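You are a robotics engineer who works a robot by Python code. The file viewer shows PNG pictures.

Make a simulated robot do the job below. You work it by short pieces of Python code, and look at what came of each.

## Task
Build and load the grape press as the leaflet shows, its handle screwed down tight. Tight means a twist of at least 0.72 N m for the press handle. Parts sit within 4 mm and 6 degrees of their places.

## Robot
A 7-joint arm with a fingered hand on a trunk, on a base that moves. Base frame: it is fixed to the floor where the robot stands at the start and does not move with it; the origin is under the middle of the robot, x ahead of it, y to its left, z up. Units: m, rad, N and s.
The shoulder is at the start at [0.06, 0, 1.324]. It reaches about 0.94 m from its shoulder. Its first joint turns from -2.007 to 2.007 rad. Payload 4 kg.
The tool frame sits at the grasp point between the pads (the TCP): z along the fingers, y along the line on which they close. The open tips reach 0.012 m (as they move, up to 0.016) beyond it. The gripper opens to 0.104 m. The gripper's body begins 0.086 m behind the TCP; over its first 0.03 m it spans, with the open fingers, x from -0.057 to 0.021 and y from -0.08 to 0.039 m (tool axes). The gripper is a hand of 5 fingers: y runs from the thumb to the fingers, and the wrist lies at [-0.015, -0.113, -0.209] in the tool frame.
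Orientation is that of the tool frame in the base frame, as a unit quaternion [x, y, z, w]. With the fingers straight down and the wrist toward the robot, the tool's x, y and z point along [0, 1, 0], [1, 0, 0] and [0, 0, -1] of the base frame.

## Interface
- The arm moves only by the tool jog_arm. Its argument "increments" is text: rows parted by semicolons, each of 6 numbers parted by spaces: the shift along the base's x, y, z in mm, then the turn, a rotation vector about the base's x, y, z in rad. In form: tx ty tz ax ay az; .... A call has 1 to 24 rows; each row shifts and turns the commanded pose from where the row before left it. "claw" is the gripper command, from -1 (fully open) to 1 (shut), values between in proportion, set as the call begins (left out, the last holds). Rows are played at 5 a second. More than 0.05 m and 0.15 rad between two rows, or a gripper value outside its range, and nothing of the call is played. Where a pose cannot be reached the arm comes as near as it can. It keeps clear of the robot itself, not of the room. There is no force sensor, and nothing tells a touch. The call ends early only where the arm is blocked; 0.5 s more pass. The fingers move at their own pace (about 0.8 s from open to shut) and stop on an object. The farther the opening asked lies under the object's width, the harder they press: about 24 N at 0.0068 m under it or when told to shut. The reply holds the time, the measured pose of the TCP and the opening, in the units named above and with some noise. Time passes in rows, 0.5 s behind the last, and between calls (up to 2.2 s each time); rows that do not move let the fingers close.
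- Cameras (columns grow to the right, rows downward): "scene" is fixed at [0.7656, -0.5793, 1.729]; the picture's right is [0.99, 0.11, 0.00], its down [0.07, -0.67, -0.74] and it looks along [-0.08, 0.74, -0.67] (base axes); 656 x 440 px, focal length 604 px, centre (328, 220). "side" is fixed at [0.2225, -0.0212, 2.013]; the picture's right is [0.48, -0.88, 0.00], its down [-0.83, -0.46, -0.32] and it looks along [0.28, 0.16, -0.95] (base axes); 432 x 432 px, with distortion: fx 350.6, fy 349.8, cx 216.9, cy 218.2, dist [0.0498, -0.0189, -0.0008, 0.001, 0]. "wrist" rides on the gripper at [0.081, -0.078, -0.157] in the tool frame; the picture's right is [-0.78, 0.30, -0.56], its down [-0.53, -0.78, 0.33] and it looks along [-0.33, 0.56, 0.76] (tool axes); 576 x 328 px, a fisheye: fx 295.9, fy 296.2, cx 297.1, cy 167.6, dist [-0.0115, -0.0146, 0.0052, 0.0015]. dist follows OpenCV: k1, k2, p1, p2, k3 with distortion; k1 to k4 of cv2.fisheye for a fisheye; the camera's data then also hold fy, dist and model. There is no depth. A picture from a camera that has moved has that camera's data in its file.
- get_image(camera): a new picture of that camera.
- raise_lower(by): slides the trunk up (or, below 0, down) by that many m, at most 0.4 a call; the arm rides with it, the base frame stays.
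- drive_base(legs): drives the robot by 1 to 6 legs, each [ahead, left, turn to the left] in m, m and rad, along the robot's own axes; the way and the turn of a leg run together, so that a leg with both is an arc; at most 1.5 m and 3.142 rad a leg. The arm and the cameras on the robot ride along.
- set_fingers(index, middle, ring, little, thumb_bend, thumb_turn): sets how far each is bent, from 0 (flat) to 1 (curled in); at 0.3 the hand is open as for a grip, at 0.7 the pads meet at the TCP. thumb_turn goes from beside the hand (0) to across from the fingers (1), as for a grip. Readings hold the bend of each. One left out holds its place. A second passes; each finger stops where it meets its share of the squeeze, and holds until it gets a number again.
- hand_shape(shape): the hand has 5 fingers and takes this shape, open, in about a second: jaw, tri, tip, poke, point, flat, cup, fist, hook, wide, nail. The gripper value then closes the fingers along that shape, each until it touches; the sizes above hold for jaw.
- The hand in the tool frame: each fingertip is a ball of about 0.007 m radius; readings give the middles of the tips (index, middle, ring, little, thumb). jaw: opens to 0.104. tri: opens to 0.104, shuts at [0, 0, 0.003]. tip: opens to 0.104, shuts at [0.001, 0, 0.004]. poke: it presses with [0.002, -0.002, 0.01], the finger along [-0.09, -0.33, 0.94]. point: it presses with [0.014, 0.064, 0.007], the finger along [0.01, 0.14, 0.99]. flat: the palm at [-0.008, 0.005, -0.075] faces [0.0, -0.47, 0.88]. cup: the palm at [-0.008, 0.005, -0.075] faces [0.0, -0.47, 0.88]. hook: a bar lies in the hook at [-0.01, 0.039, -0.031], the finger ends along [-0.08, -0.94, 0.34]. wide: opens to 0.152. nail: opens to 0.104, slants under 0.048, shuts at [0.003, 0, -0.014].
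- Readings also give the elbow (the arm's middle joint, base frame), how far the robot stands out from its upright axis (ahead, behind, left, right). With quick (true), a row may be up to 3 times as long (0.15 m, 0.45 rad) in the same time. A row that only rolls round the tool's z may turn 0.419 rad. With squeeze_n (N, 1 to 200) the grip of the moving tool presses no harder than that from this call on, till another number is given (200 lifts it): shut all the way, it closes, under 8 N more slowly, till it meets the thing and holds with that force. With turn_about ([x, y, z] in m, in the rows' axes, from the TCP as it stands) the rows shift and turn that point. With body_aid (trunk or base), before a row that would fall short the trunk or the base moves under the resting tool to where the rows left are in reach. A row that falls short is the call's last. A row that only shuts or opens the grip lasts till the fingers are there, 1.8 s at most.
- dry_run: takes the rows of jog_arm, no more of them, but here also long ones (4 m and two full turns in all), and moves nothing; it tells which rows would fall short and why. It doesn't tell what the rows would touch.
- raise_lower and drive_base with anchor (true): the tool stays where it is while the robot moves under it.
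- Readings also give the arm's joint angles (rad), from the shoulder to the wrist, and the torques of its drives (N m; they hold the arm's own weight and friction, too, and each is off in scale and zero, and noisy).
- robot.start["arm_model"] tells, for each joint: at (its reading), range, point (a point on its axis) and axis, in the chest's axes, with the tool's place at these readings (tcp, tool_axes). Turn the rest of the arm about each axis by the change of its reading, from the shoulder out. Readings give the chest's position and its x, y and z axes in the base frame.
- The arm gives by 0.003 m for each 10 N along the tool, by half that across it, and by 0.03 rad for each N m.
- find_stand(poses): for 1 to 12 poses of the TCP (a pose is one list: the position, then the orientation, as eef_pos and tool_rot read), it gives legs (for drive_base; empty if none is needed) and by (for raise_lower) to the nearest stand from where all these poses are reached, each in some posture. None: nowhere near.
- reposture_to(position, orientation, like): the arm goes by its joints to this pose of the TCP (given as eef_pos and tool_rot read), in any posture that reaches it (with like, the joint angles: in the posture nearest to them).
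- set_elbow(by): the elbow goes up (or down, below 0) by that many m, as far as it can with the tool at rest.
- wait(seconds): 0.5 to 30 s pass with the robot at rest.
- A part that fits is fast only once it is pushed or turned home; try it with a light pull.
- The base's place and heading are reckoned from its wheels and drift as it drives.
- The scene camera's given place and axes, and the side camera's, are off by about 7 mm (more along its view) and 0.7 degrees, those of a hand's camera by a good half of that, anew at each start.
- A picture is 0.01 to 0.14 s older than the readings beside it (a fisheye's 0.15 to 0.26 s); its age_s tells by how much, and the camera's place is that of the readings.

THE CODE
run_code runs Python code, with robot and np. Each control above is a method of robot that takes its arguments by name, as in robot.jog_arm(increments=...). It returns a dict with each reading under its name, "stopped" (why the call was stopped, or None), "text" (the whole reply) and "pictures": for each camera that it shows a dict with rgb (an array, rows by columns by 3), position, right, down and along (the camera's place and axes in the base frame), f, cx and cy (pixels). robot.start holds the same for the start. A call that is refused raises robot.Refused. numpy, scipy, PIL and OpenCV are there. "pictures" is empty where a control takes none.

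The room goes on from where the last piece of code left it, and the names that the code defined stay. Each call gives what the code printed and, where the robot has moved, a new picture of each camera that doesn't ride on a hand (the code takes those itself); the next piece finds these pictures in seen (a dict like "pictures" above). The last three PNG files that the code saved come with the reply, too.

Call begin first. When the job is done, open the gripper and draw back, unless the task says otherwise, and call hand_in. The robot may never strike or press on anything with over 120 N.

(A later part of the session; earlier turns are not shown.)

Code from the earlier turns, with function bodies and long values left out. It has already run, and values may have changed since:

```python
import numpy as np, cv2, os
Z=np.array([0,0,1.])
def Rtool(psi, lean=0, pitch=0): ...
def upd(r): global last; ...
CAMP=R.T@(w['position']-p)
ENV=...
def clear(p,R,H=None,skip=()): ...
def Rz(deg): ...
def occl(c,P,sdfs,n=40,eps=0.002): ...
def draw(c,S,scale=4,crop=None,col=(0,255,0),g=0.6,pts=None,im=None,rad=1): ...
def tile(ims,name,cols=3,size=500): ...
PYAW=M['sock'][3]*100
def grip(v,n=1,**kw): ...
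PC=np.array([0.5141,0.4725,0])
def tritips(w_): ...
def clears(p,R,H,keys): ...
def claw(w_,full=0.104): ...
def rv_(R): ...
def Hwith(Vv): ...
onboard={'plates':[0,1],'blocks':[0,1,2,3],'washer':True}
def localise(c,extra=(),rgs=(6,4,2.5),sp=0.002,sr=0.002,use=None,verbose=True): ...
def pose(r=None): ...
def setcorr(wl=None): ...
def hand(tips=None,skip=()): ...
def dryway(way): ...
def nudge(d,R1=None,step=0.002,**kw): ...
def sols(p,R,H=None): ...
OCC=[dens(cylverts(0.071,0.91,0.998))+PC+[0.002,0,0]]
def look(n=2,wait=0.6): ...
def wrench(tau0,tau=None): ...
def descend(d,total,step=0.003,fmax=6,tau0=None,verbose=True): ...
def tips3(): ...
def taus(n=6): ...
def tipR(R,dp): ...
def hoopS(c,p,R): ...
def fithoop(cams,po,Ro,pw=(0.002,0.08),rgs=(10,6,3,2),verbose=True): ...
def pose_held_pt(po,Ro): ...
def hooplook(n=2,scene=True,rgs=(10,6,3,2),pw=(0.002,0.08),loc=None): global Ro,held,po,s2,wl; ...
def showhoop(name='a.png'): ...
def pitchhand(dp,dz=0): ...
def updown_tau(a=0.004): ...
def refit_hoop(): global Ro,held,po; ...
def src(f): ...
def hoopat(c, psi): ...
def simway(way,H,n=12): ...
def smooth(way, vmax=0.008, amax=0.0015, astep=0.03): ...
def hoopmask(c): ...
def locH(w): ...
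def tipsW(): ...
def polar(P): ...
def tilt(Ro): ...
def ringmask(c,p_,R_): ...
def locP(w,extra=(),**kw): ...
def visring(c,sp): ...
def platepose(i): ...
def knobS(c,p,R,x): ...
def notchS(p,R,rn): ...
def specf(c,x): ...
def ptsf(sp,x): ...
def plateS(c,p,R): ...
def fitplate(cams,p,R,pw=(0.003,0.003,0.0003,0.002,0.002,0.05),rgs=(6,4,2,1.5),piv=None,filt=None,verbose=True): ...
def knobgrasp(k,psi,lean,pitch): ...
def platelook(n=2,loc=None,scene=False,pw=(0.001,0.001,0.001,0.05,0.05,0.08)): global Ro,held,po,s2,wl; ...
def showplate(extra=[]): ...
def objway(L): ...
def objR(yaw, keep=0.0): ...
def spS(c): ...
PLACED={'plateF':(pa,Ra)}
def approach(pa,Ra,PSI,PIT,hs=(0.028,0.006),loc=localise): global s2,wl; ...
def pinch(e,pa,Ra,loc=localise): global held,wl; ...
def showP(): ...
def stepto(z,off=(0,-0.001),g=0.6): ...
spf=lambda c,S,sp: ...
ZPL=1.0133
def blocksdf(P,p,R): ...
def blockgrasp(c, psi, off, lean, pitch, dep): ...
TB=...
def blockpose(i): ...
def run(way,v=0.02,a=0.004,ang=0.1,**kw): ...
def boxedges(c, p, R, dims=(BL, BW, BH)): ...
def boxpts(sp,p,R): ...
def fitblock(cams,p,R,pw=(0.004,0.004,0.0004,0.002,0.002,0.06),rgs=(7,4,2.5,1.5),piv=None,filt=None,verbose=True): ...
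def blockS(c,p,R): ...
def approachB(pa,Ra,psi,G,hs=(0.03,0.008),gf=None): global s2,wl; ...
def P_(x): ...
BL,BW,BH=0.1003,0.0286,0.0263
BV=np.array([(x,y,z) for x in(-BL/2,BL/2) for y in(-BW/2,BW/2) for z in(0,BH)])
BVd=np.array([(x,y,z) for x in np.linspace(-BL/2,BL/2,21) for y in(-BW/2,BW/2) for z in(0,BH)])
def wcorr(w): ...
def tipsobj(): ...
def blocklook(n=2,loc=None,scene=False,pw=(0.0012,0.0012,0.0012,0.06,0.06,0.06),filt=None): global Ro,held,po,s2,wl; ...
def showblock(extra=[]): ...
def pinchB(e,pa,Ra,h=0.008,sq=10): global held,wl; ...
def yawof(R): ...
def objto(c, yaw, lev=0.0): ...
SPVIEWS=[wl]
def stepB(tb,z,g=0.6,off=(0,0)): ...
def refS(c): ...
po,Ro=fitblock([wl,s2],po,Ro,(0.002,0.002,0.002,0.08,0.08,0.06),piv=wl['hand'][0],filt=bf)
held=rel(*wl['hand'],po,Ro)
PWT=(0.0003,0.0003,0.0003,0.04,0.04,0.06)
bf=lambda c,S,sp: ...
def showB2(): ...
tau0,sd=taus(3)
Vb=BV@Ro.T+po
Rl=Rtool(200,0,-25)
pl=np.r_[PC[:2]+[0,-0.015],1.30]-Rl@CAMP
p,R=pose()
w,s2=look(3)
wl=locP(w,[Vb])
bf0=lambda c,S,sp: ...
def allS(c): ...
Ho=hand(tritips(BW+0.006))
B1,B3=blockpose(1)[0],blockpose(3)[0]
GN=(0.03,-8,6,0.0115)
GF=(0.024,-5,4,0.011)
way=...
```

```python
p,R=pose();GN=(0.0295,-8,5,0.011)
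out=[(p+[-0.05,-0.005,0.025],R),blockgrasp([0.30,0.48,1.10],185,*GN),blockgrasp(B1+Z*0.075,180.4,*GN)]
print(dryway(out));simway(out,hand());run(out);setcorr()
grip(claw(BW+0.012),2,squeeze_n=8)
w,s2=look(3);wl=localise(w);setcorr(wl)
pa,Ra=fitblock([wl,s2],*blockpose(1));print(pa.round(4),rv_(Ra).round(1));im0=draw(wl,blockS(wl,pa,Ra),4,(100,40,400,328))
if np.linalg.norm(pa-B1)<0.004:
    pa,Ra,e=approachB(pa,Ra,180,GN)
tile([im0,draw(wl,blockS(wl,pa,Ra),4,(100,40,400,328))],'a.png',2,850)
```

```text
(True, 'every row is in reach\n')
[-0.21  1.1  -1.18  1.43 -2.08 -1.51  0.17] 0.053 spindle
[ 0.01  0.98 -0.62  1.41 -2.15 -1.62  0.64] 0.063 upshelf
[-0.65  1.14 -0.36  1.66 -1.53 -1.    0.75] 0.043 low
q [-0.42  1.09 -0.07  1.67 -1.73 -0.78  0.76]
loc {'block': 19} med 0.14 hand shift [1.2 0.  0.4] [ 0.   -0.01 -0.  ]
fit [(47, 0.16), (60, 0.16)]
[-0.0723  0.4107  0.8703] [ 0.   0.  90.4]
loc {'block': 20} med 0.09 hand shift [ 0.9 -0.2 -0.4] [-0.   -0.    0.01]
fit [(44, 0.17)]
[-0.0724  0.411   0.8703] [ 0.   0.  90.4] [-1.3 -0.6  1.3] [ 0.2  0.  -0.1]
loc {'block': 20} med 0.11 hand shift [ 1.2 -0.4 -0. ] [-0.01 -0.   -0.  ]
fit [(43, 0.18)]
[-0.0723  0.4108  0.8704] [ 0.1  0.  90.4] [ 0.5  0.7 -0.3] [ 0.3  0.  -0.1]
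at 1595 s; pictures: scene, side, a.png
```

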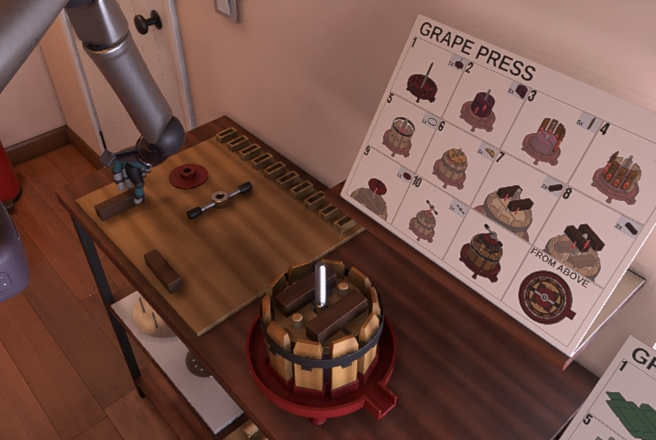

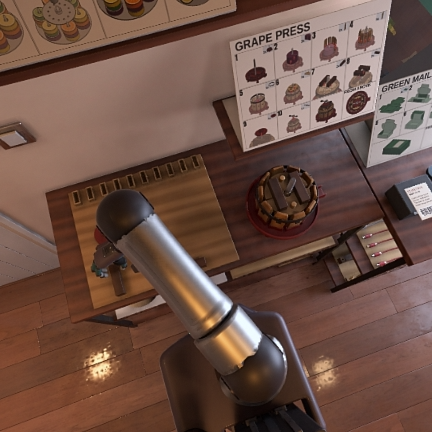

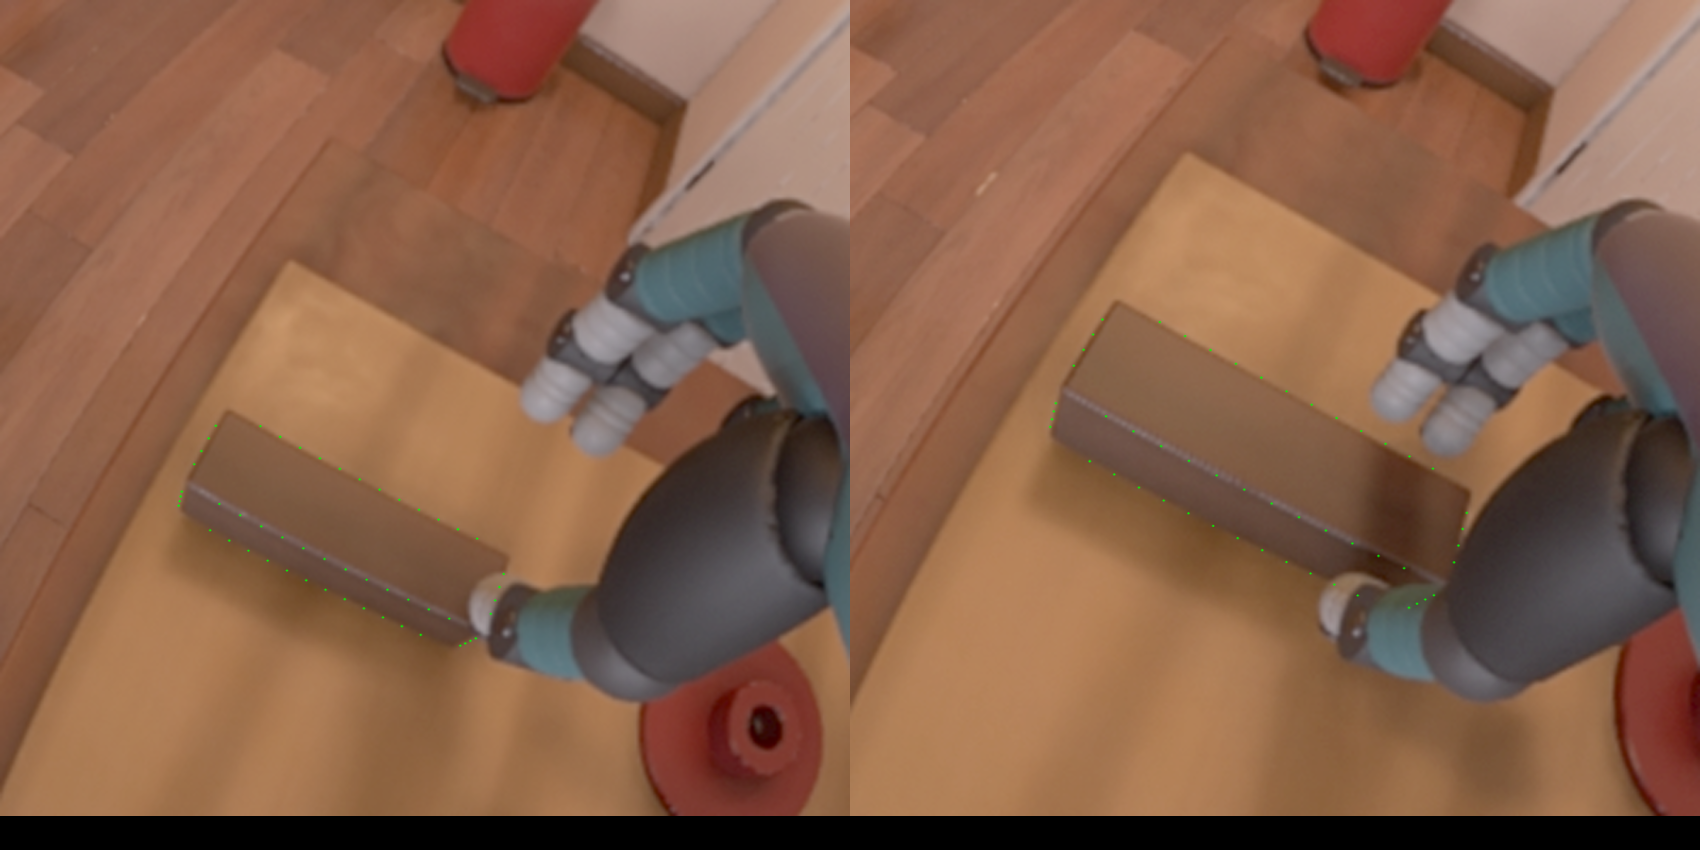

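```python
pa[2]=0.870
pa,Ra=pinchB(e*[1,1,0.6],pa,Ra,sq=12);onboard['blocks']=[3];held0=held
nudge([0,0,0.008],step=0.002);blocklook(scene=False,pw=PWT)
p,R=pose();run([(p+Z*0.03,R)],0.006,0.0015);blocklook(scene=True,pw=PWT);upd(robot.wait(seconds=1));blocklook(scene=True,pw=PWT);showblock()
```

```text
(0.0237, [[9.1, 18.5, 4.3], [-9.1, 18.7, 3.3], [0.5, -19.1, 3.1]])
fit [(37, 0.2)]
[-0.0752  0.4086  0.87  ] [ 0.1  0.1 90. ] [[20.4, 17.6, 17.2], [38.6, 17.9, 15.6], [28.9, -19.9, 14.0]]
centre [-0.076   0.4121  0.8783] tilt [ 1.5 -2.3] yaw 89.4 tips in block [[20.5, 17.4, 17.0], [38.6, 17.8, 14.7], [29.3, -20.1, 14.3]]
q [-0.41  1.2  -0.06  1.6  -1.69 -0.78  0.71]
centre [-0.0756  0.4113  0.9073] tilt [ 1.6 -2.1] yaw 89.6 tips in block [[21.5, 18.2, 16.8], [38.1, 18.0, 14.7], [28.7, -19.8, 14.4]]
centre [-0.0746  0.4118  0.9072] tilt [ 1.7 -2.5] yaw 91.2 tips in block [[21.6, 18.6, 16.7], [38.1, 17.9, 14.5], [28.9, -20.0, 14.3]]
at 1606 s; pictures: scene, side, a.png
```

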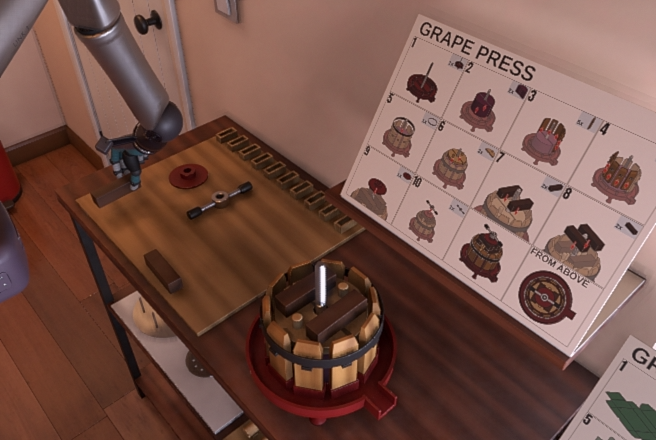

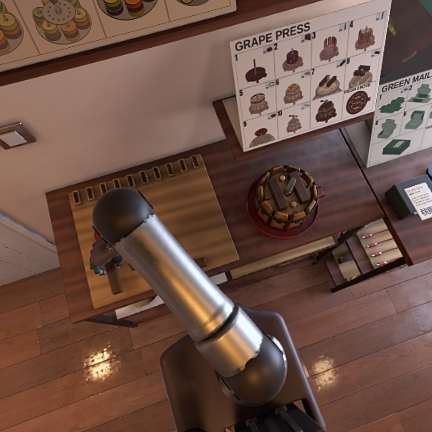

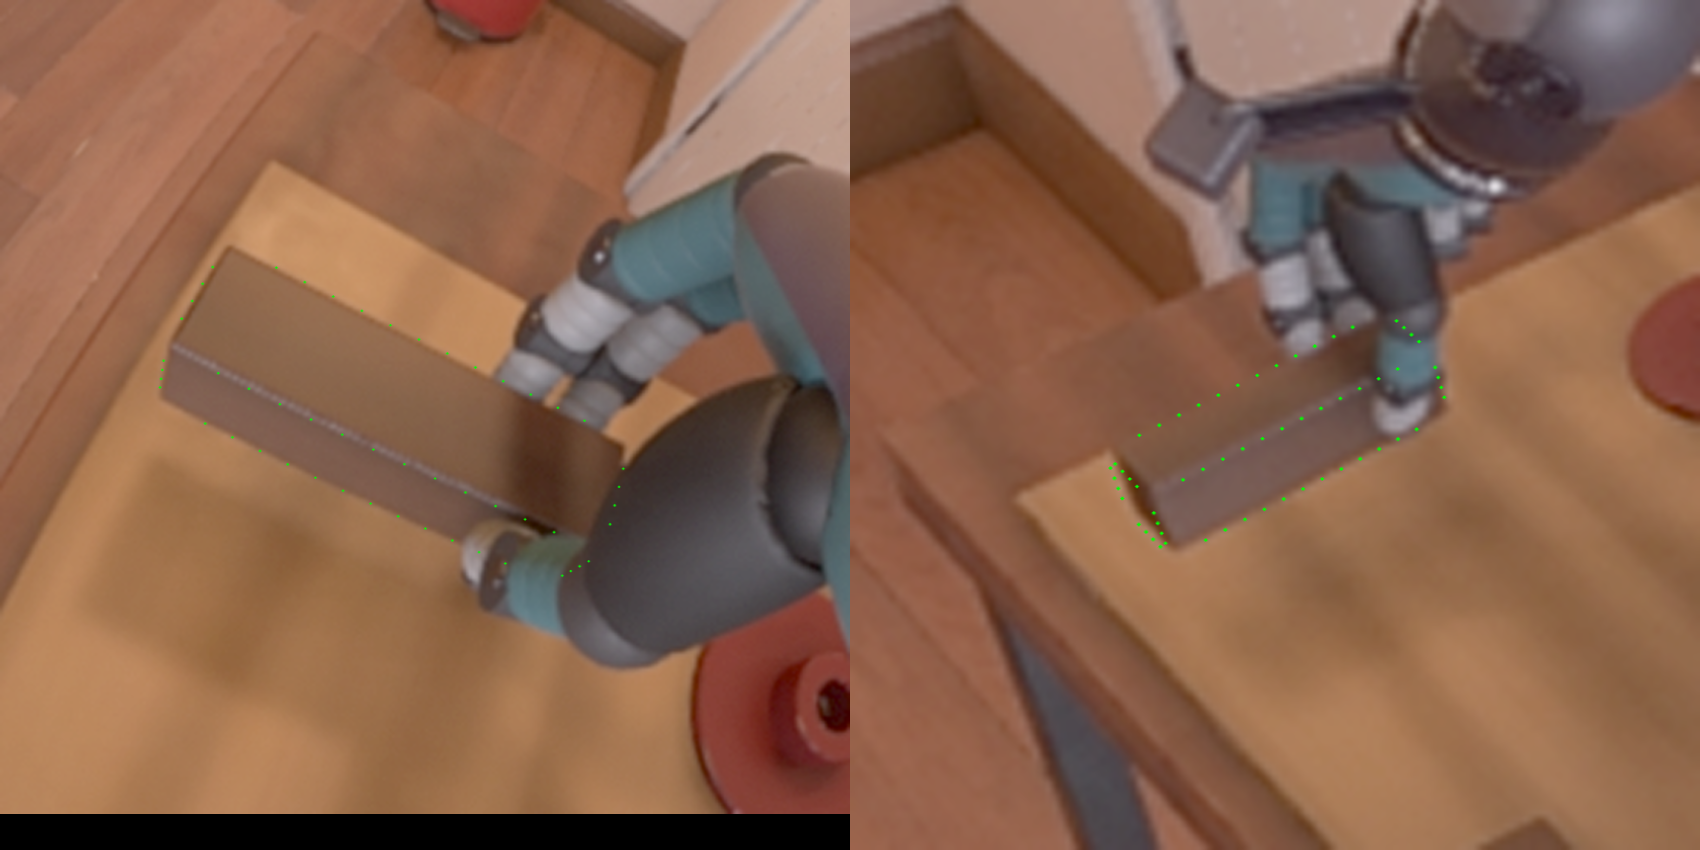

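```python
setcorr();tb=TB['N'];YB=PYAW
way=[blockgrasp(B1+[0.02,0.005,0.065],180.4,*GN),blockgrasp([0.2,0.46,0.99],130,*GN),blockgrasp([0.34,0.44,1.10],100,*GN),blockgrasp(tb+[-0.06,-0.02,0.09],90.3,*GN),blockgrasp(tb+[0.008,-0.01,0.085],90.3,*GN)]
Hb=Hwith(BVd);print(dryway(way));simway(way,Hb)
run(way,0.016,0.002,0.09)
blocklook(scene=True,loc=locP,filt=bf0,pw=PWT);SPVIEWS.append(wl)
way=[objto(tb+[0.004,-0.003,0.05],YB,0.5),objto(tb+[0.0,0,0.018],YB,0.5)]
for a,b in way+[objto(tb,YB,0.5)]: print(clears(a,b,hand(),['spindle','staves','blocks']))
run(way,0.008,0.002)
blocklook(scene=True,loc=locP,filt=bf0,pw=PWT);SPVIEWS.append(wl);print((po-tb)*1000);showB2()
```

```text
(True, 'every row is in reach\n')
[-0.61  1.17 -0.37  1.66 -1.53 -1.03  0.71] -0.003 low
[ 0.03  0.94 -0.36  2.01 -1.34 -0.94  0.62] 0.026 low
[ 0.26  0.59 -0.52  2.16 -1.48 -0.87  0.93] 0.073 staves
[ 0.38  0.65 -0.72  2.   -1.6  -1.03  1.1 ] 0.032 spindle
[ 0.51  0.78 -0.7   1.78 -1.64 -1.12  1.17] 0.02 spindle
q [ 0.56  0.74 -0.61  1.78 -1.68 -1.05  1.17]
loc {'shelf': (14, 0.03), 'seated': (56, 0.71), 'rim': (38, 0.16), 'block': (3, 0.88)} hand shift [-0.3 -0.4 -0.3]
centre [0.5257 0.4346 1.1236] tilt [-6.7  0.5] yaw -0.7 tips in block [[21.2, 18.8, 18.8], [37.9, 18.7, 13.8], [29.8, -19.0, 13.1]]
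{'spindle': 11.1, 'staves': 60.0, 'blocks': 56.9}
{'spindle': 6.4, 'staves': 31.4, 'blocks': 24.9}
{'spindle': 6.4, 'staves': 17.1, 'blocks': 6.9}
q [ 0.61  0.9  -0.53  1.75 -1.57 -1.06  1.07]
loc {'shelf': (20, 0.08), 'seated': (70, 0.58), 'rim': (30, 0.19)} hand shift [-0.3 -0.1  1.8]
centre [0.5132 0.4425 1.0586] tilt [-2.6 -0.7] yaw -0.2 tips in block [[21.4, 18.8, 18.2], [38.1, 18.7, 13.4], [30.2, -19.1, 13.2]]
[-1.0742  0.223  19.0103]
at 1622 s; pictures: scene, side, a.png
```

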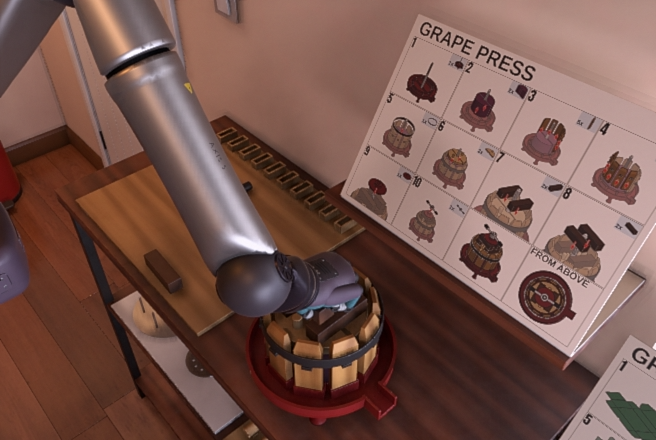

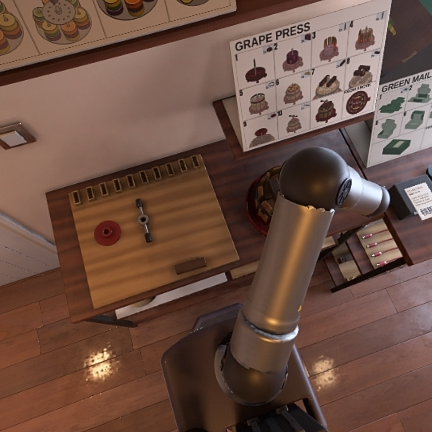

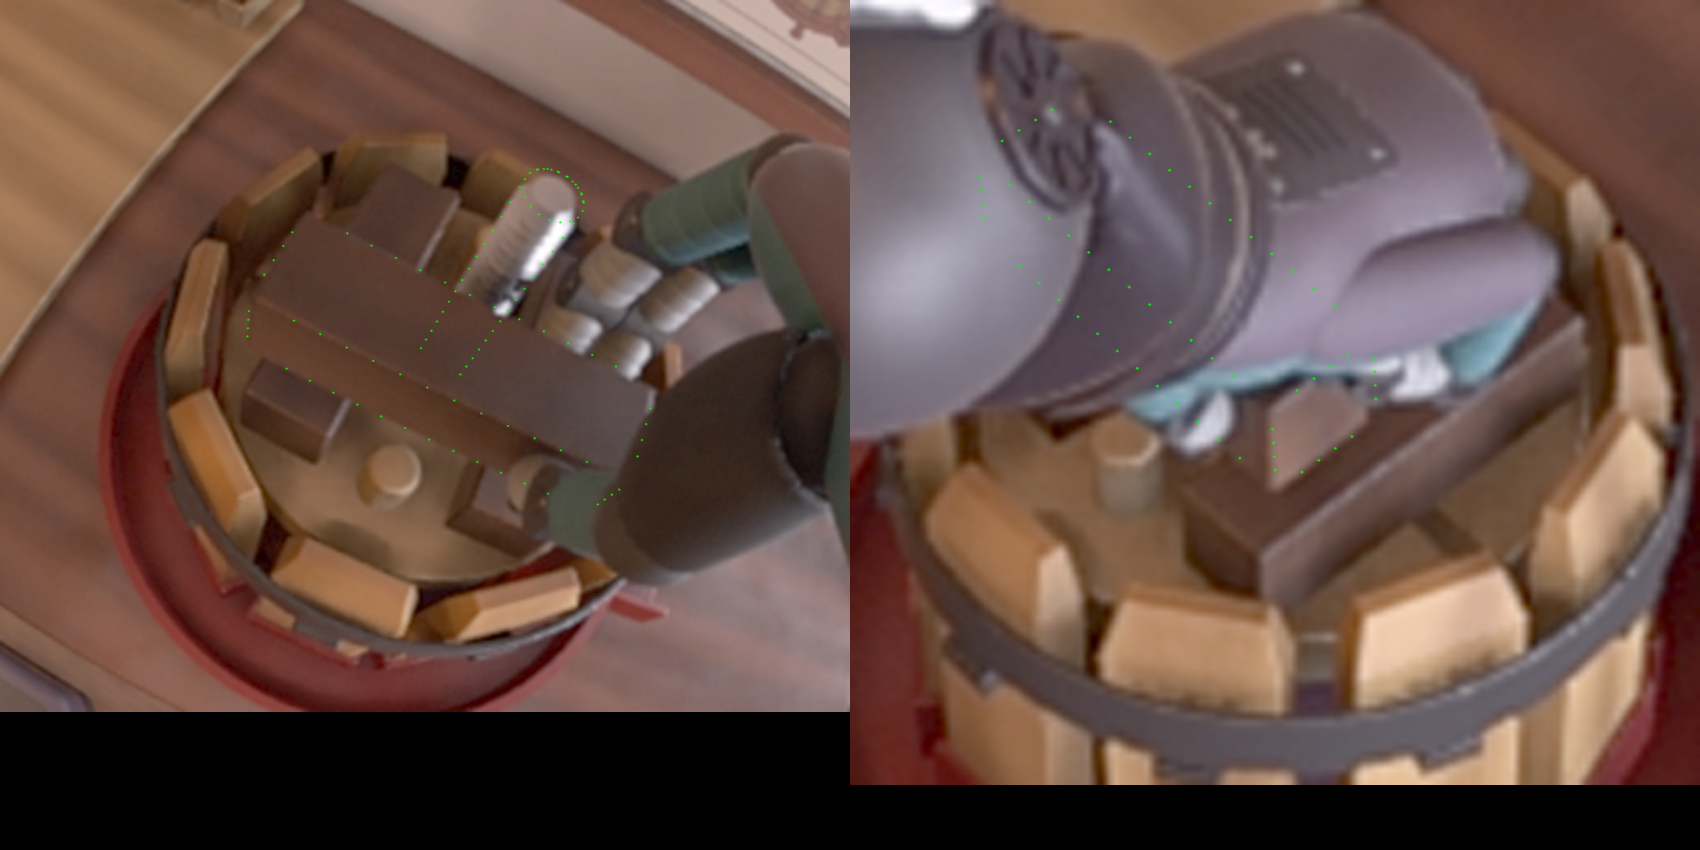

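```python
stepB(tb,tb[2]+0.009)
blocklook(scene=False,loc=locP,filt=bf0,pw=PWT);print((po-tb)*1000)
nudge(np.r_[(tb-po)[:2]*0.6,-0.003],step=0.002);tau0,sd=taus(3)
d,F=descend((0,0,-1),0.010,0.0012,2.8,tau0)
blocklook(scene=False,loc=locP,filt=bf0,pw=PWT);SPVIEWS.append(wl);print((po-tb)*1000);showB2()
```

```text
loc {'shelf': (25, 0.12), 'seated': (78, 0.65), 'rim': (29, 0.12)} hand shift [-0.6  0.4  0.9]
centre [0.5138 0.443  1.0495] tilt [-1.9 -0.9] yaw -0.4 tips in block [[21.3, 18.6, 17.9], [38.1, 18.6, 13.4], [29.8, -19.5, 14.3]]
[-0.5005  0.7361  9.8678]
[(np.float64(2.0), [-0.2, -0.1, -0.3]), (np.float64(3.0), [0.0, -0.7, 1.1]), (np.float64(2.9), [-0.1, -0.3, 0.9]), (np.float64(4.7), [-0.1, -0.2, 0.2]), (np.float64(6.1), [-0.5, -0.6, 0.8]), (np.float64(7.8), [-0.4, -1.6, 4.8])]
loc {'shelf': (30, 0.09), 'seated': (78, 0.54), 'rim': (30, 0.14)} hand shift [-0.9 -0.1  1.6]
centre [0.5145 0.4436 1.0406] tilt [-1.4  0.4] yaw -0.6 tips in block [[21.2, 18.5, 18.3], [38.0, 17.1, 14.7], [29.9, -19.5, 13.8]]
[0.2225 1.3219 1.0262]
at 1630 s; pictures: scene, side, a.png
```

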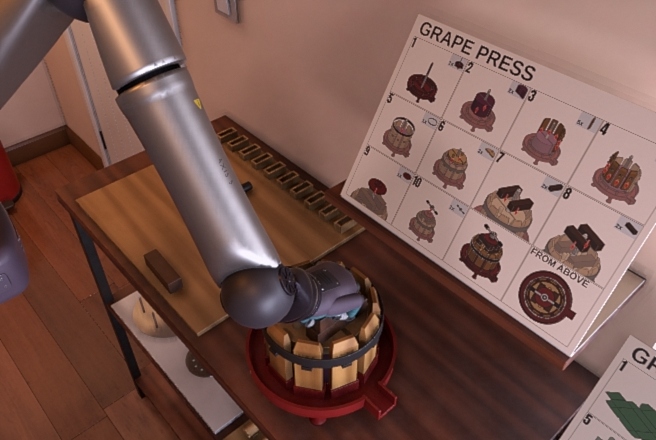

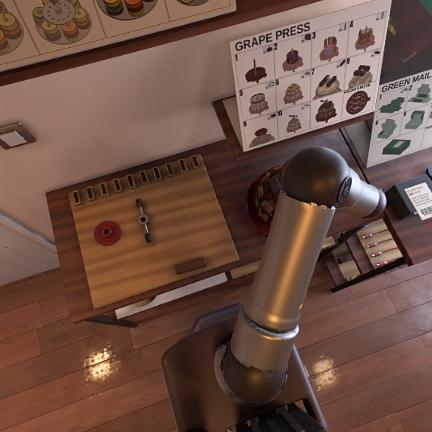

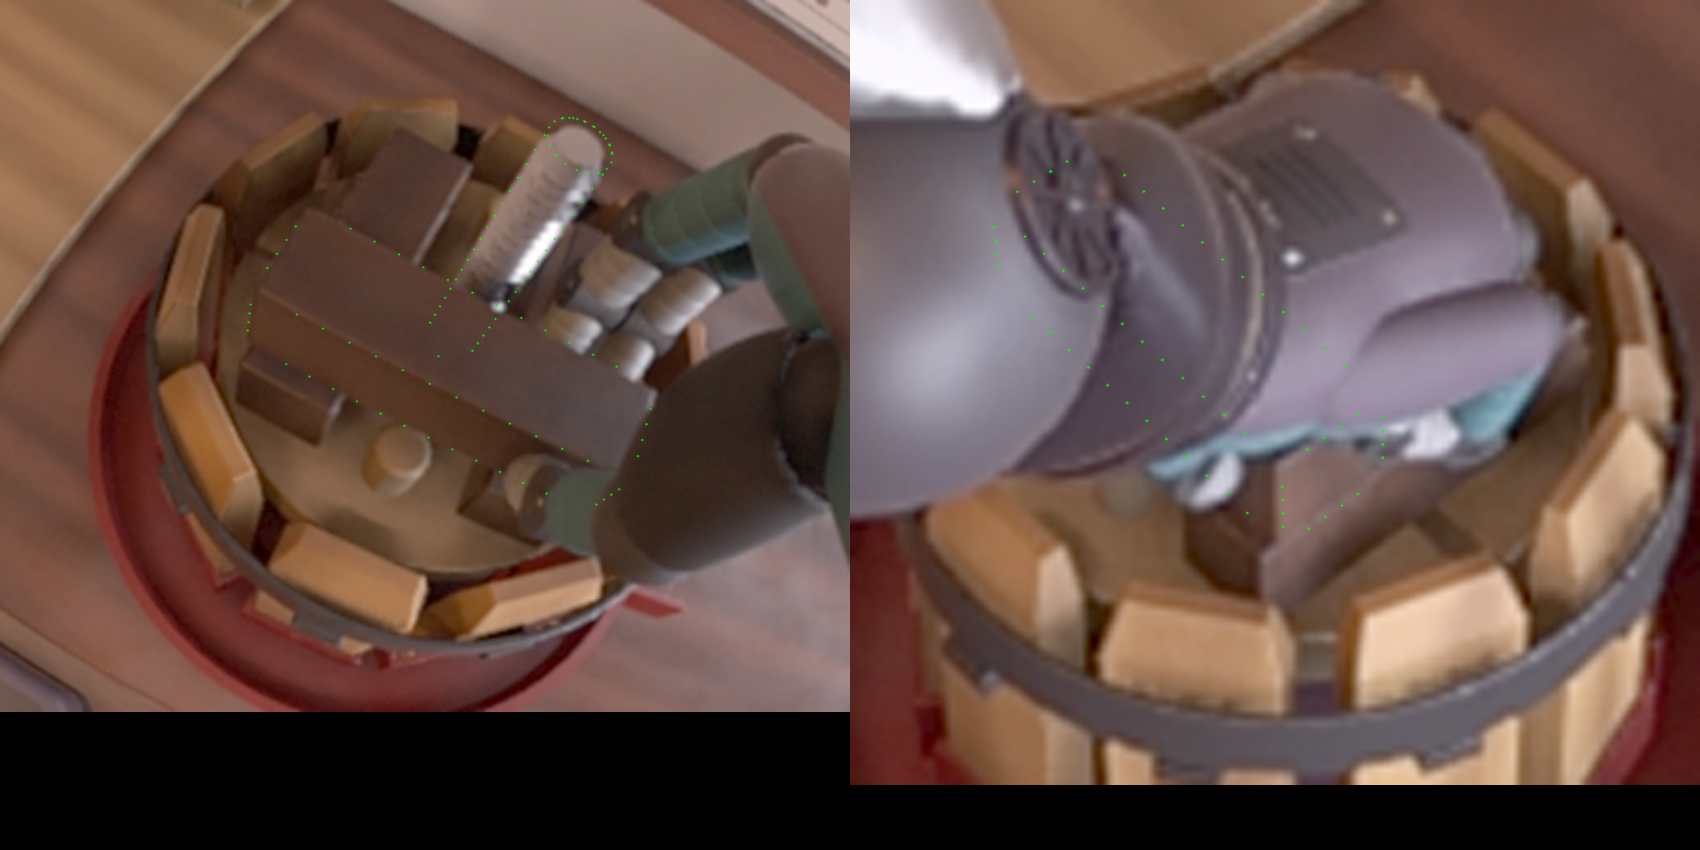

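```python
nudge([0,-0.0003,0.0010]);grip(1,2,squeeze_n=3);grip(claw(BW+0.005),3,squeeze_n=6);print(tips3(),wrench(tau0).round(1))
p,R=pose();run([(p+[0.001,0,0.010],R),(p+[0.004,0,0.035],R),(p+[0.008,-0.005,0.085],R)],0.005,0.001)
Vb=BV@Ro.T+po;w,s2=look(3);wl=locP(w,[Vb]);setcorr(wl);SPVIEWS.append(wl);w1=wl
OCC.append(Vb);PLACED['blockN']=(tb.copy(),Rz(0))
GF=(0.024,-5,4,0.011);p,R=pose()
out=[(p+[-0.12,-0.01,0.005],R),blockgrasp([0.27,0.43,1.05],88,*GF),blockgrasp(B3+Z*0.075,86.5,*GF)]
print(dryway(out));simway(out,hand());run(out);setcorr()
grip(claw(BW+0.012),2,squeeze_n=8)
w,s2=look(3)
for cams in ([w1],[s2],[w1,s2]):
    pf,Rf=fitblock(cams,tb,Rz(-0.5),pw=(0.004,0.004,0.0007,0.004,0.004,0.06),filt=bf0,verbose=False);print(((pf-tb)*1000).round(1),yawof(Rf).round(1))
PLACED['blockN']=(pf,Rz(yawof(Rf)))
wl=localise(w);setcorr(wl)
pa,Ra=fitblock([wl],*blockpose(3));print(pa.round(4),rv_(Ra).round(1))
tile([draw(w1,blockS(w1,pf,Rf),6),draw(s2,blockS(s2,pf,Rf),8,(255,250,385,370)),draw(wl,blockS(wl,pa,Ra),4,(100,40,400,328))],'a.png',3,640)
```

```text
(0.0312, [[9.4, 24.2, 3.1], [-9.1, 24.1, 4.4], [-0.5, -24.1, 3.3]]) [-0.1 -0.5  1.1]
q [ 0.59  0.77 -0.6   1.74 -1.7  -1.11  1.22]
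loc {'shelf': (13, 0.04), 'seated': (58, 0.53), 'rim': (32, 0.13), 'block': (7, 0.68)} hand shift [0.5 0.2 0.2]
(True, 'every row is in reach\n')
[ 0.3   0.58 -0.68  2.1  -1.56 -0.98  1.1 ] 0.02 spindle
[-0.03  0.66 -0.48  2.39 -0.75 -0.76  0.61] 0.073 blocks
[-0.24  1.1  -0.15  2.45 -0.01 -1.12  0.33] 0.038 body
q [-0.28  1.11 -0.2   2.45 -0.04 -1.12  0.38]
[ 0.3  1.2 -0.9] 0.1
[-3.5  1.8 -0.1] -0.5
[-2.2  0.5  0.8] -0.1
loc {'rim': 6, 'block': 18, 'shelf': 27} med 0.27 hand shift [ 0.6 -1.3  0.3] [-0.01 -0.03 -0.02]
fit [(45, 0.27)]
[0.1634 0.3788 0.8697] [-0.  -0.  -2.3]
at 1648 s; pictures: scene, side, a.png
```

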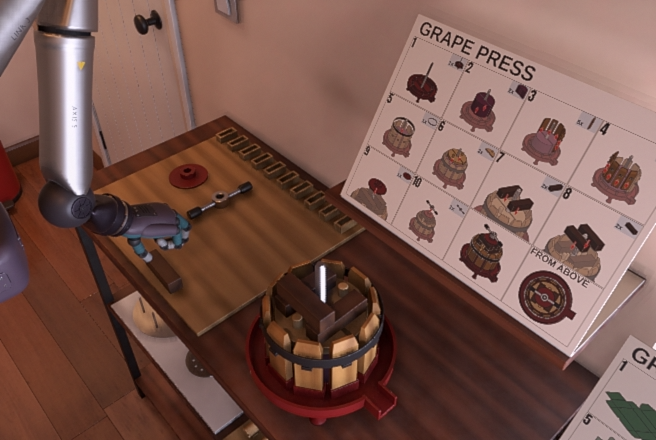

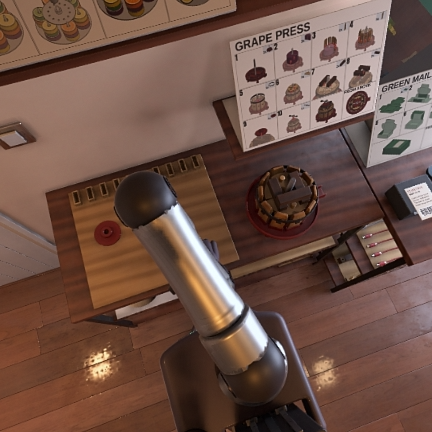

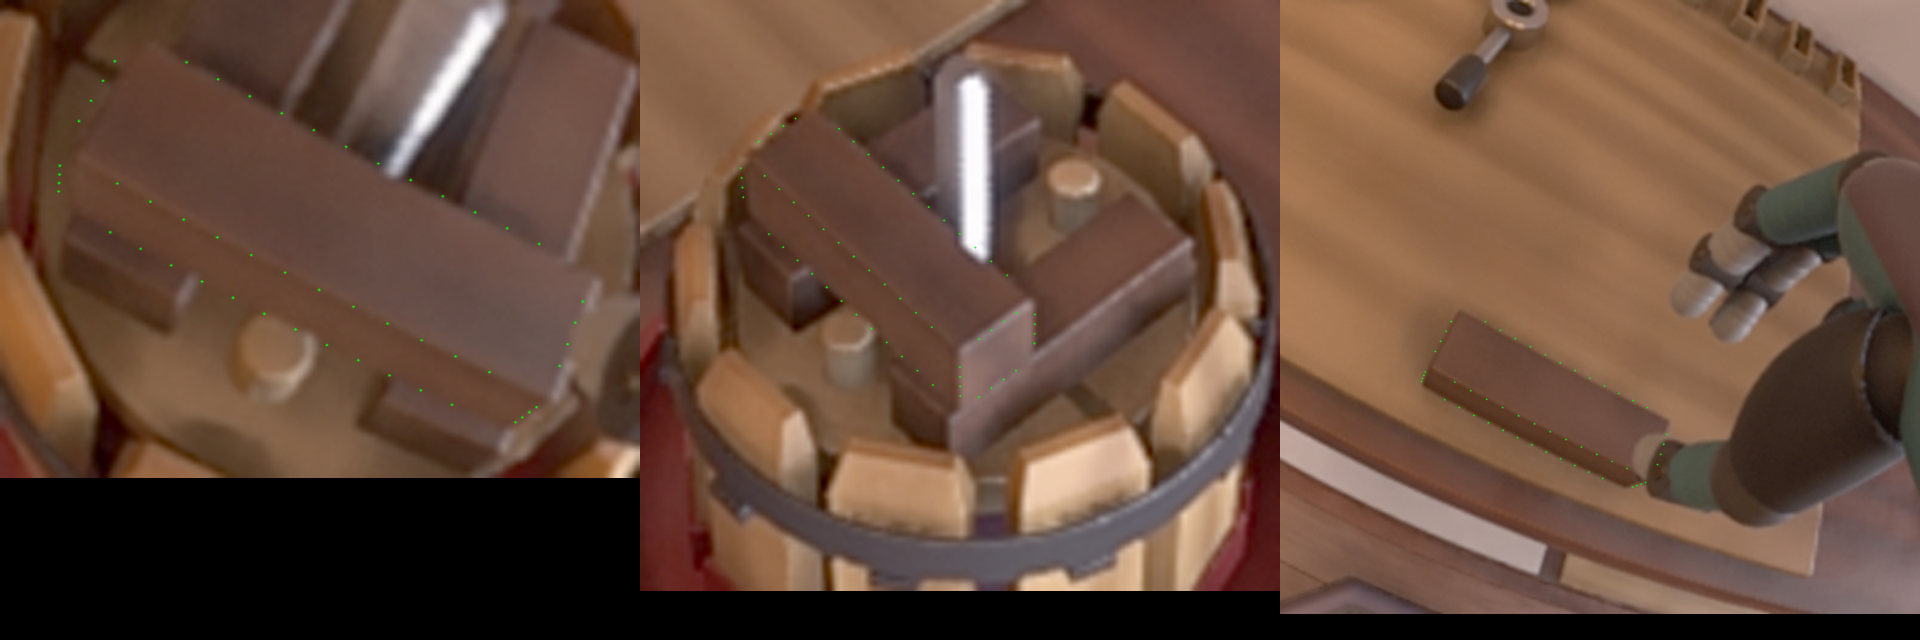

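```python
PLACED['blockN']=(tb+[0,0.0004,0.001],Rz(0))
pa,Ra,e=approachB(pa,Ra,90,GF)
assert np.abs(e).max()<3
pa[2]=0.870
pa,Ra=pinchB(e*[1,1,0.6],pa,Ra,sq=11);onboard['blocks']=[];held0=held
nudge([0,0,0.008],step=0.002);blocklook(scene=False,pw=PWT)
p,R=pose();run([(p+Z*0.03,R)],0.006,0.0015);blocklook(scene=False,pw=PWT);upd(robot.wait(seconds=1));blocklook(scene=False,pw=PWT);showblock()
```

```text
loc {'sock': 9, 'rim': 11, 'block': 18, 'shelf': 12} med 0.34 hand shift [ 1.  -0.3  1. ] [-0.01  0.01 -0.  ]
fit [(40, 0.16)]
[0.1636 0.3787 0.8696] [-0.1 -0.  -2.5] [ 0.3  1.  -0.3] [-0.   0.2  0.1]
loc {'sock': 5, 'rim': 12, 'block': 18, 'shelf': 5} med 0.4 hand shift [-0.4 -0.1  0.2] [-0.    0.01  0.02]
fit [(40, 0.22)]
[0.1635 0.3788 0.8693] [-0.1 -0.  -2.4] [ 0.6  0.3 -1.3] [ 0.1 -0.5  0.2]
(0.0211, [[8.0, 17.6, 4.7], [-7.4, 18.4, 3.4], [-0.1, -20.2, 2.5]])
fit [(35, 0.21)]
[0.1633 0.3788 0.8698] [-0.2 -0.  -1.8] [[16.2, 17.1, 15.2], [32.4, 18.5, 14.1], [23.7, -20.9, 13.9]]
centre [0.1632 0.38   0.8762] tilt [-2.6  1.2] yaw -2.9 tips in block [[15.9, 16.9, 16.0], [32.0, 18.7, 14.1], [24.0, -20.9, 13.8]]
q [-0.27  1.25 -0.18  2.37 -0.04 -1.18  0.39]
centre [0.1666 0.3794 0.9065] tilt [-3.5 -0.2] yaw -2.5 tips in block [[15.8, 17.1, 15.9], [31.8, 18.8, 13.7], [24.7, -19.6, 13.6]]
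centre [0.1666 0.3795 0.9064] tilt [-3.6 -0.2] yaw -2.6 tips in block [[15.7, 17.1, 16.0], [31.8, 18.8, 13.8], [24.7, -19.6, 13.6]]
at 1663 s; pictures: scene, side, a.png
```

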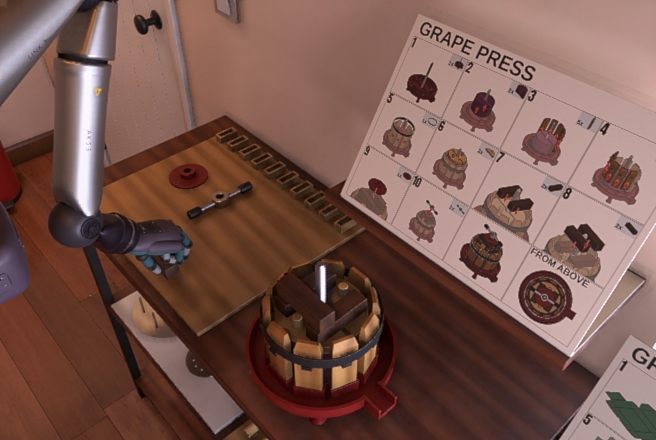

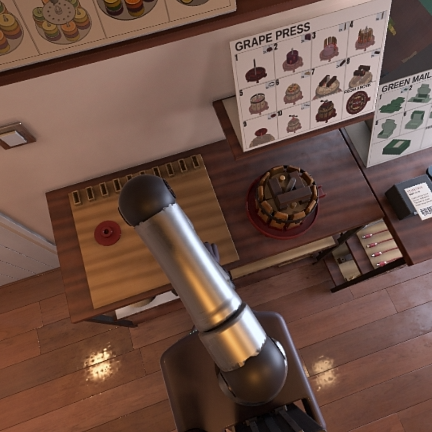

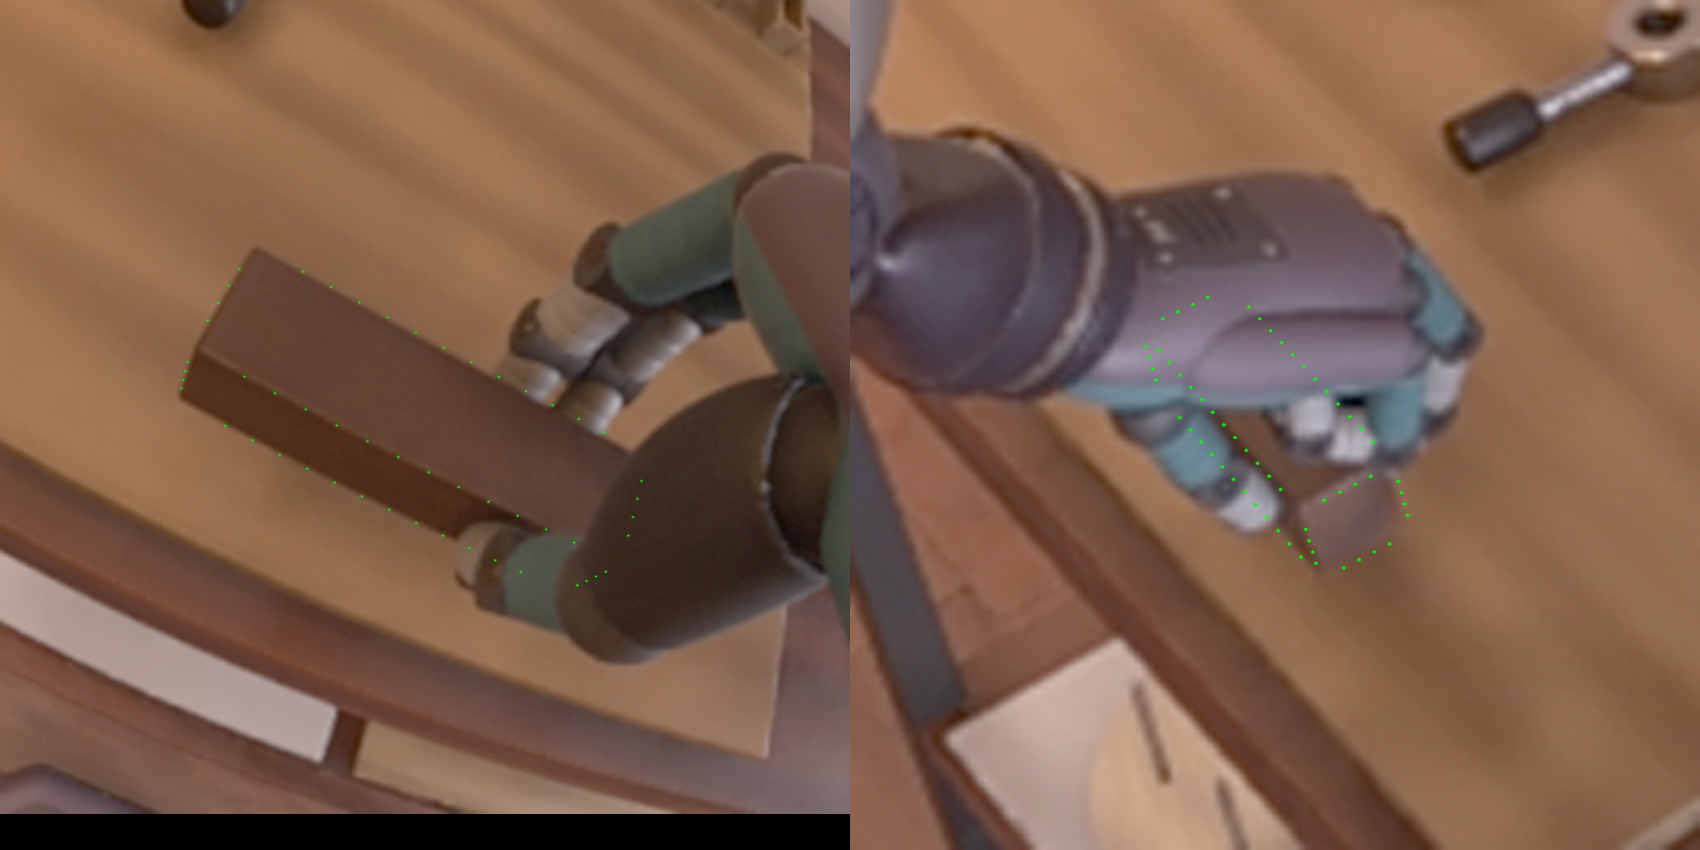

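```python
setcorr();tb=TB['F']+Z*0.001;YB=PYAW
way=[blockgrasp([0.2,0.42,0.97],88,*GF),blockgrasp([0.33,0.46,1.11],90,*GF),blockgrasp([0.42,0.49,1.135],90,*GF),blockgrasp(tb+[0.005,0,0.092],89.5,*GF)]
Hb=Hwith(BVd);print(dryway(way));simway(way,Hb)
run(way,0.016,0.002,0.09)
blocklook(scene=False,loc=locP,filt=bf0,pw=PWT);SPVIEWS.append(wl)
way=[objto(tb+[0.004,0.001,0.05],YB,0.6),objto(tb+[0.0,0,0.018],YB,0.6)]
for a,b in way+[objto(tb,YB,0.6)]: print(clears(a,b,hand(),['spindle','staves','blocks','shelf']))
run(way,0.008,0.002)
blocklook(scene=False,loc=locP,filt=bf,pw=PWT);SPVIEWS.append(wl);print((po-tb)*1000);showB2()
```

```text
(True, 'every row is in reach\n')
[-0.07  0.94 -0.21  2.39 -0.25 -0.93  0.32] -0.002 low
[ 0.41  0.44 -0.19  2.23 -1.31 -0.51  0.91] 0.067 low
[ 0.25  0.59 -0.59  1.96 -1.59 -0.78  1.23] 0.042 spindle
[ 0.31  0.84 -0.8   1.68 -1.57 -1.05  1.32] 0.019 spindle
q [ 0.48  0.73 -0.52  1.69 -1.72 -0.89  1.32]
loc {'shelf': (12, 0.16), 'seated': (37, 0.29), 'rim': (28, 0.14)} hand shift [-0.5 -0.4  0.4]
centre [0.5202 0.5042 1.1325] tilt [-6.2  0.4] yaw -2.2 tips in block [[15.1, 16.8, 16.6], [31.0, 19.0, 14.0], [24.3, -19.7, 13.9]]
{'spindle': 13.8, 'staves': 62.5, 'blocks': 39.3, 'shelf': 53.5}
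{'spindle': 9.7, 'staves': 33.2, 'blocks': 18.5, 'shelf': 45.2}
{'spindle': 9.7, 'staves': 18.5, 'blocks': 7.9, 'shelf': 41.7}
q [ 0.56  0.92 -0.45  1.64 -1.61 -0.93  1.18]
loc {'shelf': (10, 0.03), 'seated': (22, 0.49), 'rim': (19, 0.11)} hand shift [ 1.  -0.5 -0.1]
centre [0.5146 0.5024 1.0573] tilt [-3.3  0.4] yaw 1.0 tips in block [[14.6, 17.2, 18.2], [31.7, 17.9, 13.9], [24.0, -19.9, 13.7]]
[ 0.7076 -0.3212 16.7418]
at 1676 s; pictures: scene, side, a.png
```

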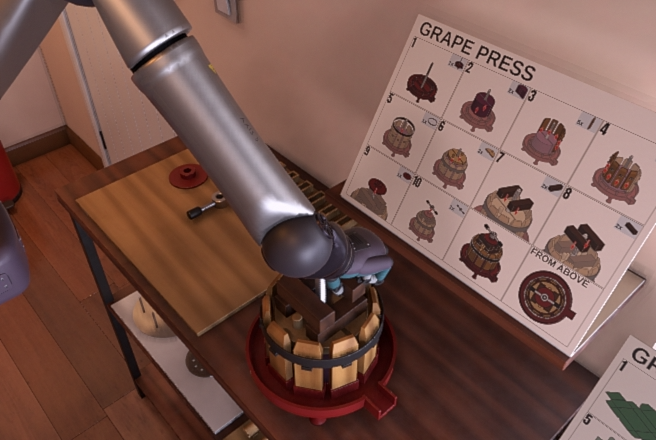

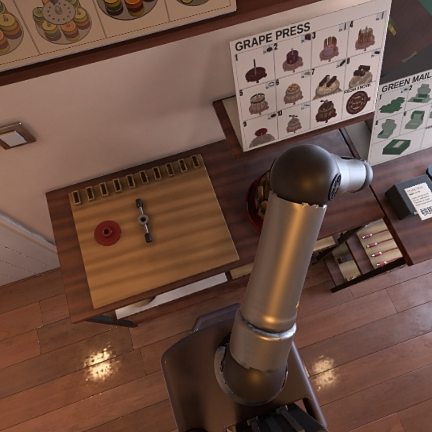

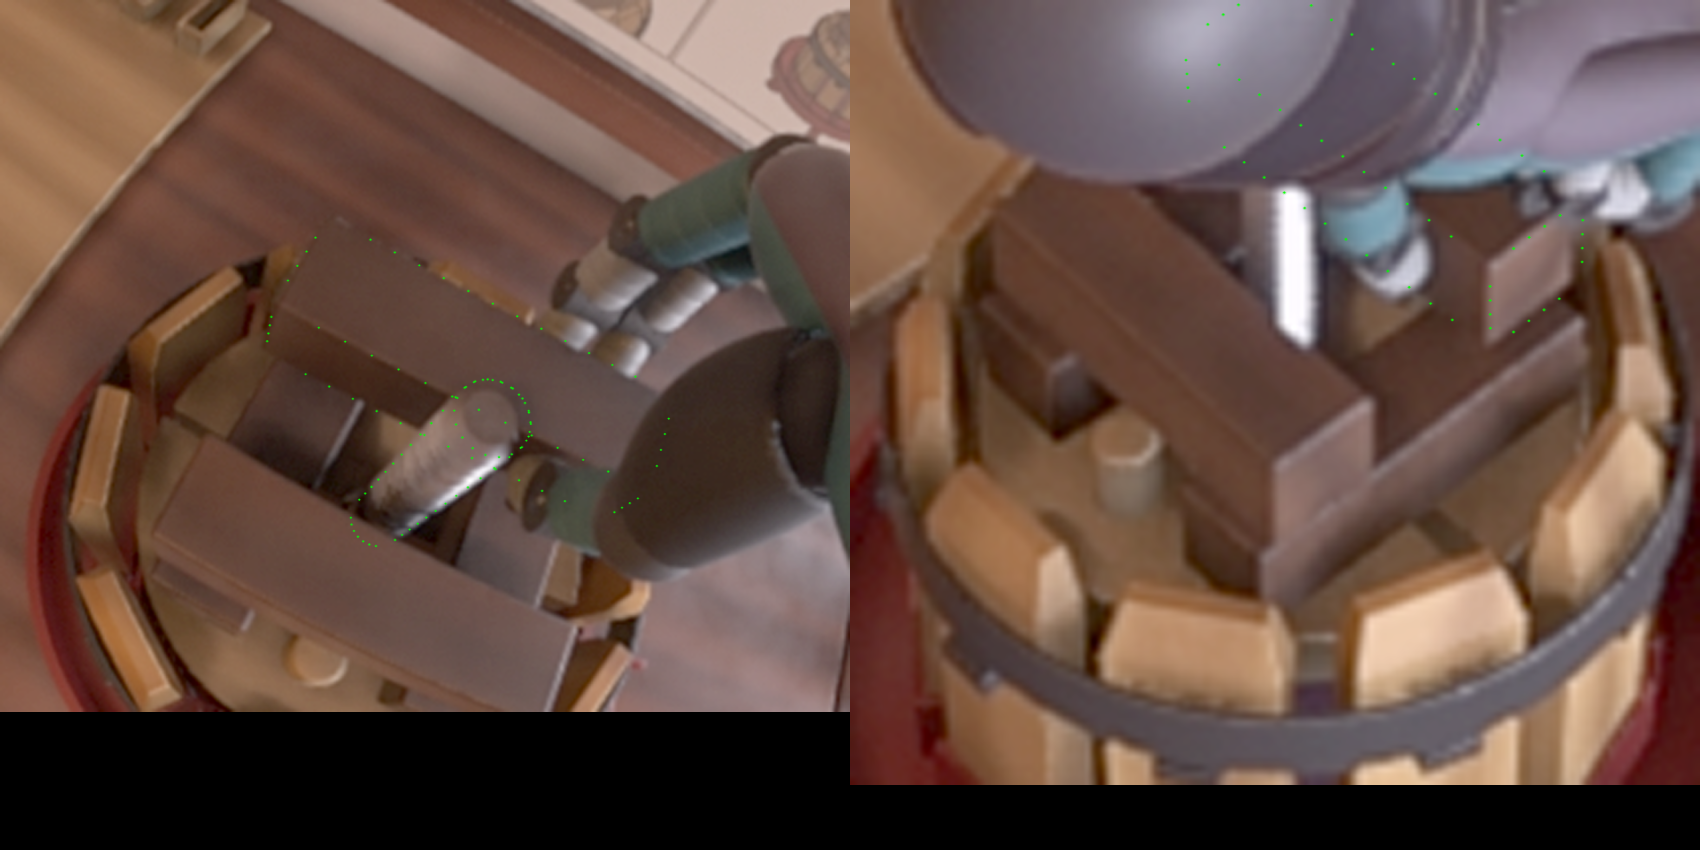

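```python
stepB(tb,tb[2]+0.009)
blocklook(scene=False,loc=locP,filt=bf,pw=PWT);print((po-tb)*1000)
nudge(np.r_[(tb-po)[:2]*0.6,-0.003],step=0.002);tau0,sd=taus(3)
d,F=descend((0,0,-1),0.010,0.0012,2.8,tau0)
blocklook(scene=False,loc=locP,filt=bf,pw=PWT);SPVIEWS.append(wl);print((po-tb)*1000);showB2()
```

```text
loc {'shelf': (10, 0.03), 'seated': (23, 0.45), 'rim': (18, 0.06)} hand shift [-0.4 -0.4 -0.1]
centre [0.5117 0.5027 1.0519] tilt [-0.2  0.2] yaw 1.3 tips in block [[15.1, 17.0, 17.3], [32.5, 17.6, 14.0], [24.5, -20.2, 13.5]]
[-2.2255  0.0445 11.2826]
[(np.float64(2.9), [-0.4, -0.8, 0.8]), (np.float64(2.5), [-0.1, -0.0, -0.3]), (np.float64(2.6), [-0.4, -0.9, 0.9]), (np.float64(4.4), [-0.3, -0.2, 0.2]), (np.float64(5.9), [-0.1, -0.5, 1.0]), (np.float64(7.6), [0.2, 0.3, -0.1]), (np.float64(6.9), [-0.5, -1.0, 1.4]), (np.float64(7.3), [-0.0, -1.5, 2.9])]
loc {'shelf': (11, 0.02), 'seated': (24, 0.72), 'rim': (17, 0.09)} hand shift [ 0.7 -0.4  0.1]
centre [0.5156 0.5044 1.0397] tilt [-1.9  0.7] yaw 2.8 tips in block [[15.8, 16.8, 17.1], [32.9, 18.2, 13.5], [24.2, -20.2, 13.3]]
[ 1.6193  1.6813 -0.8863]
at 1684 s; pictures: scene, side, a.png
```

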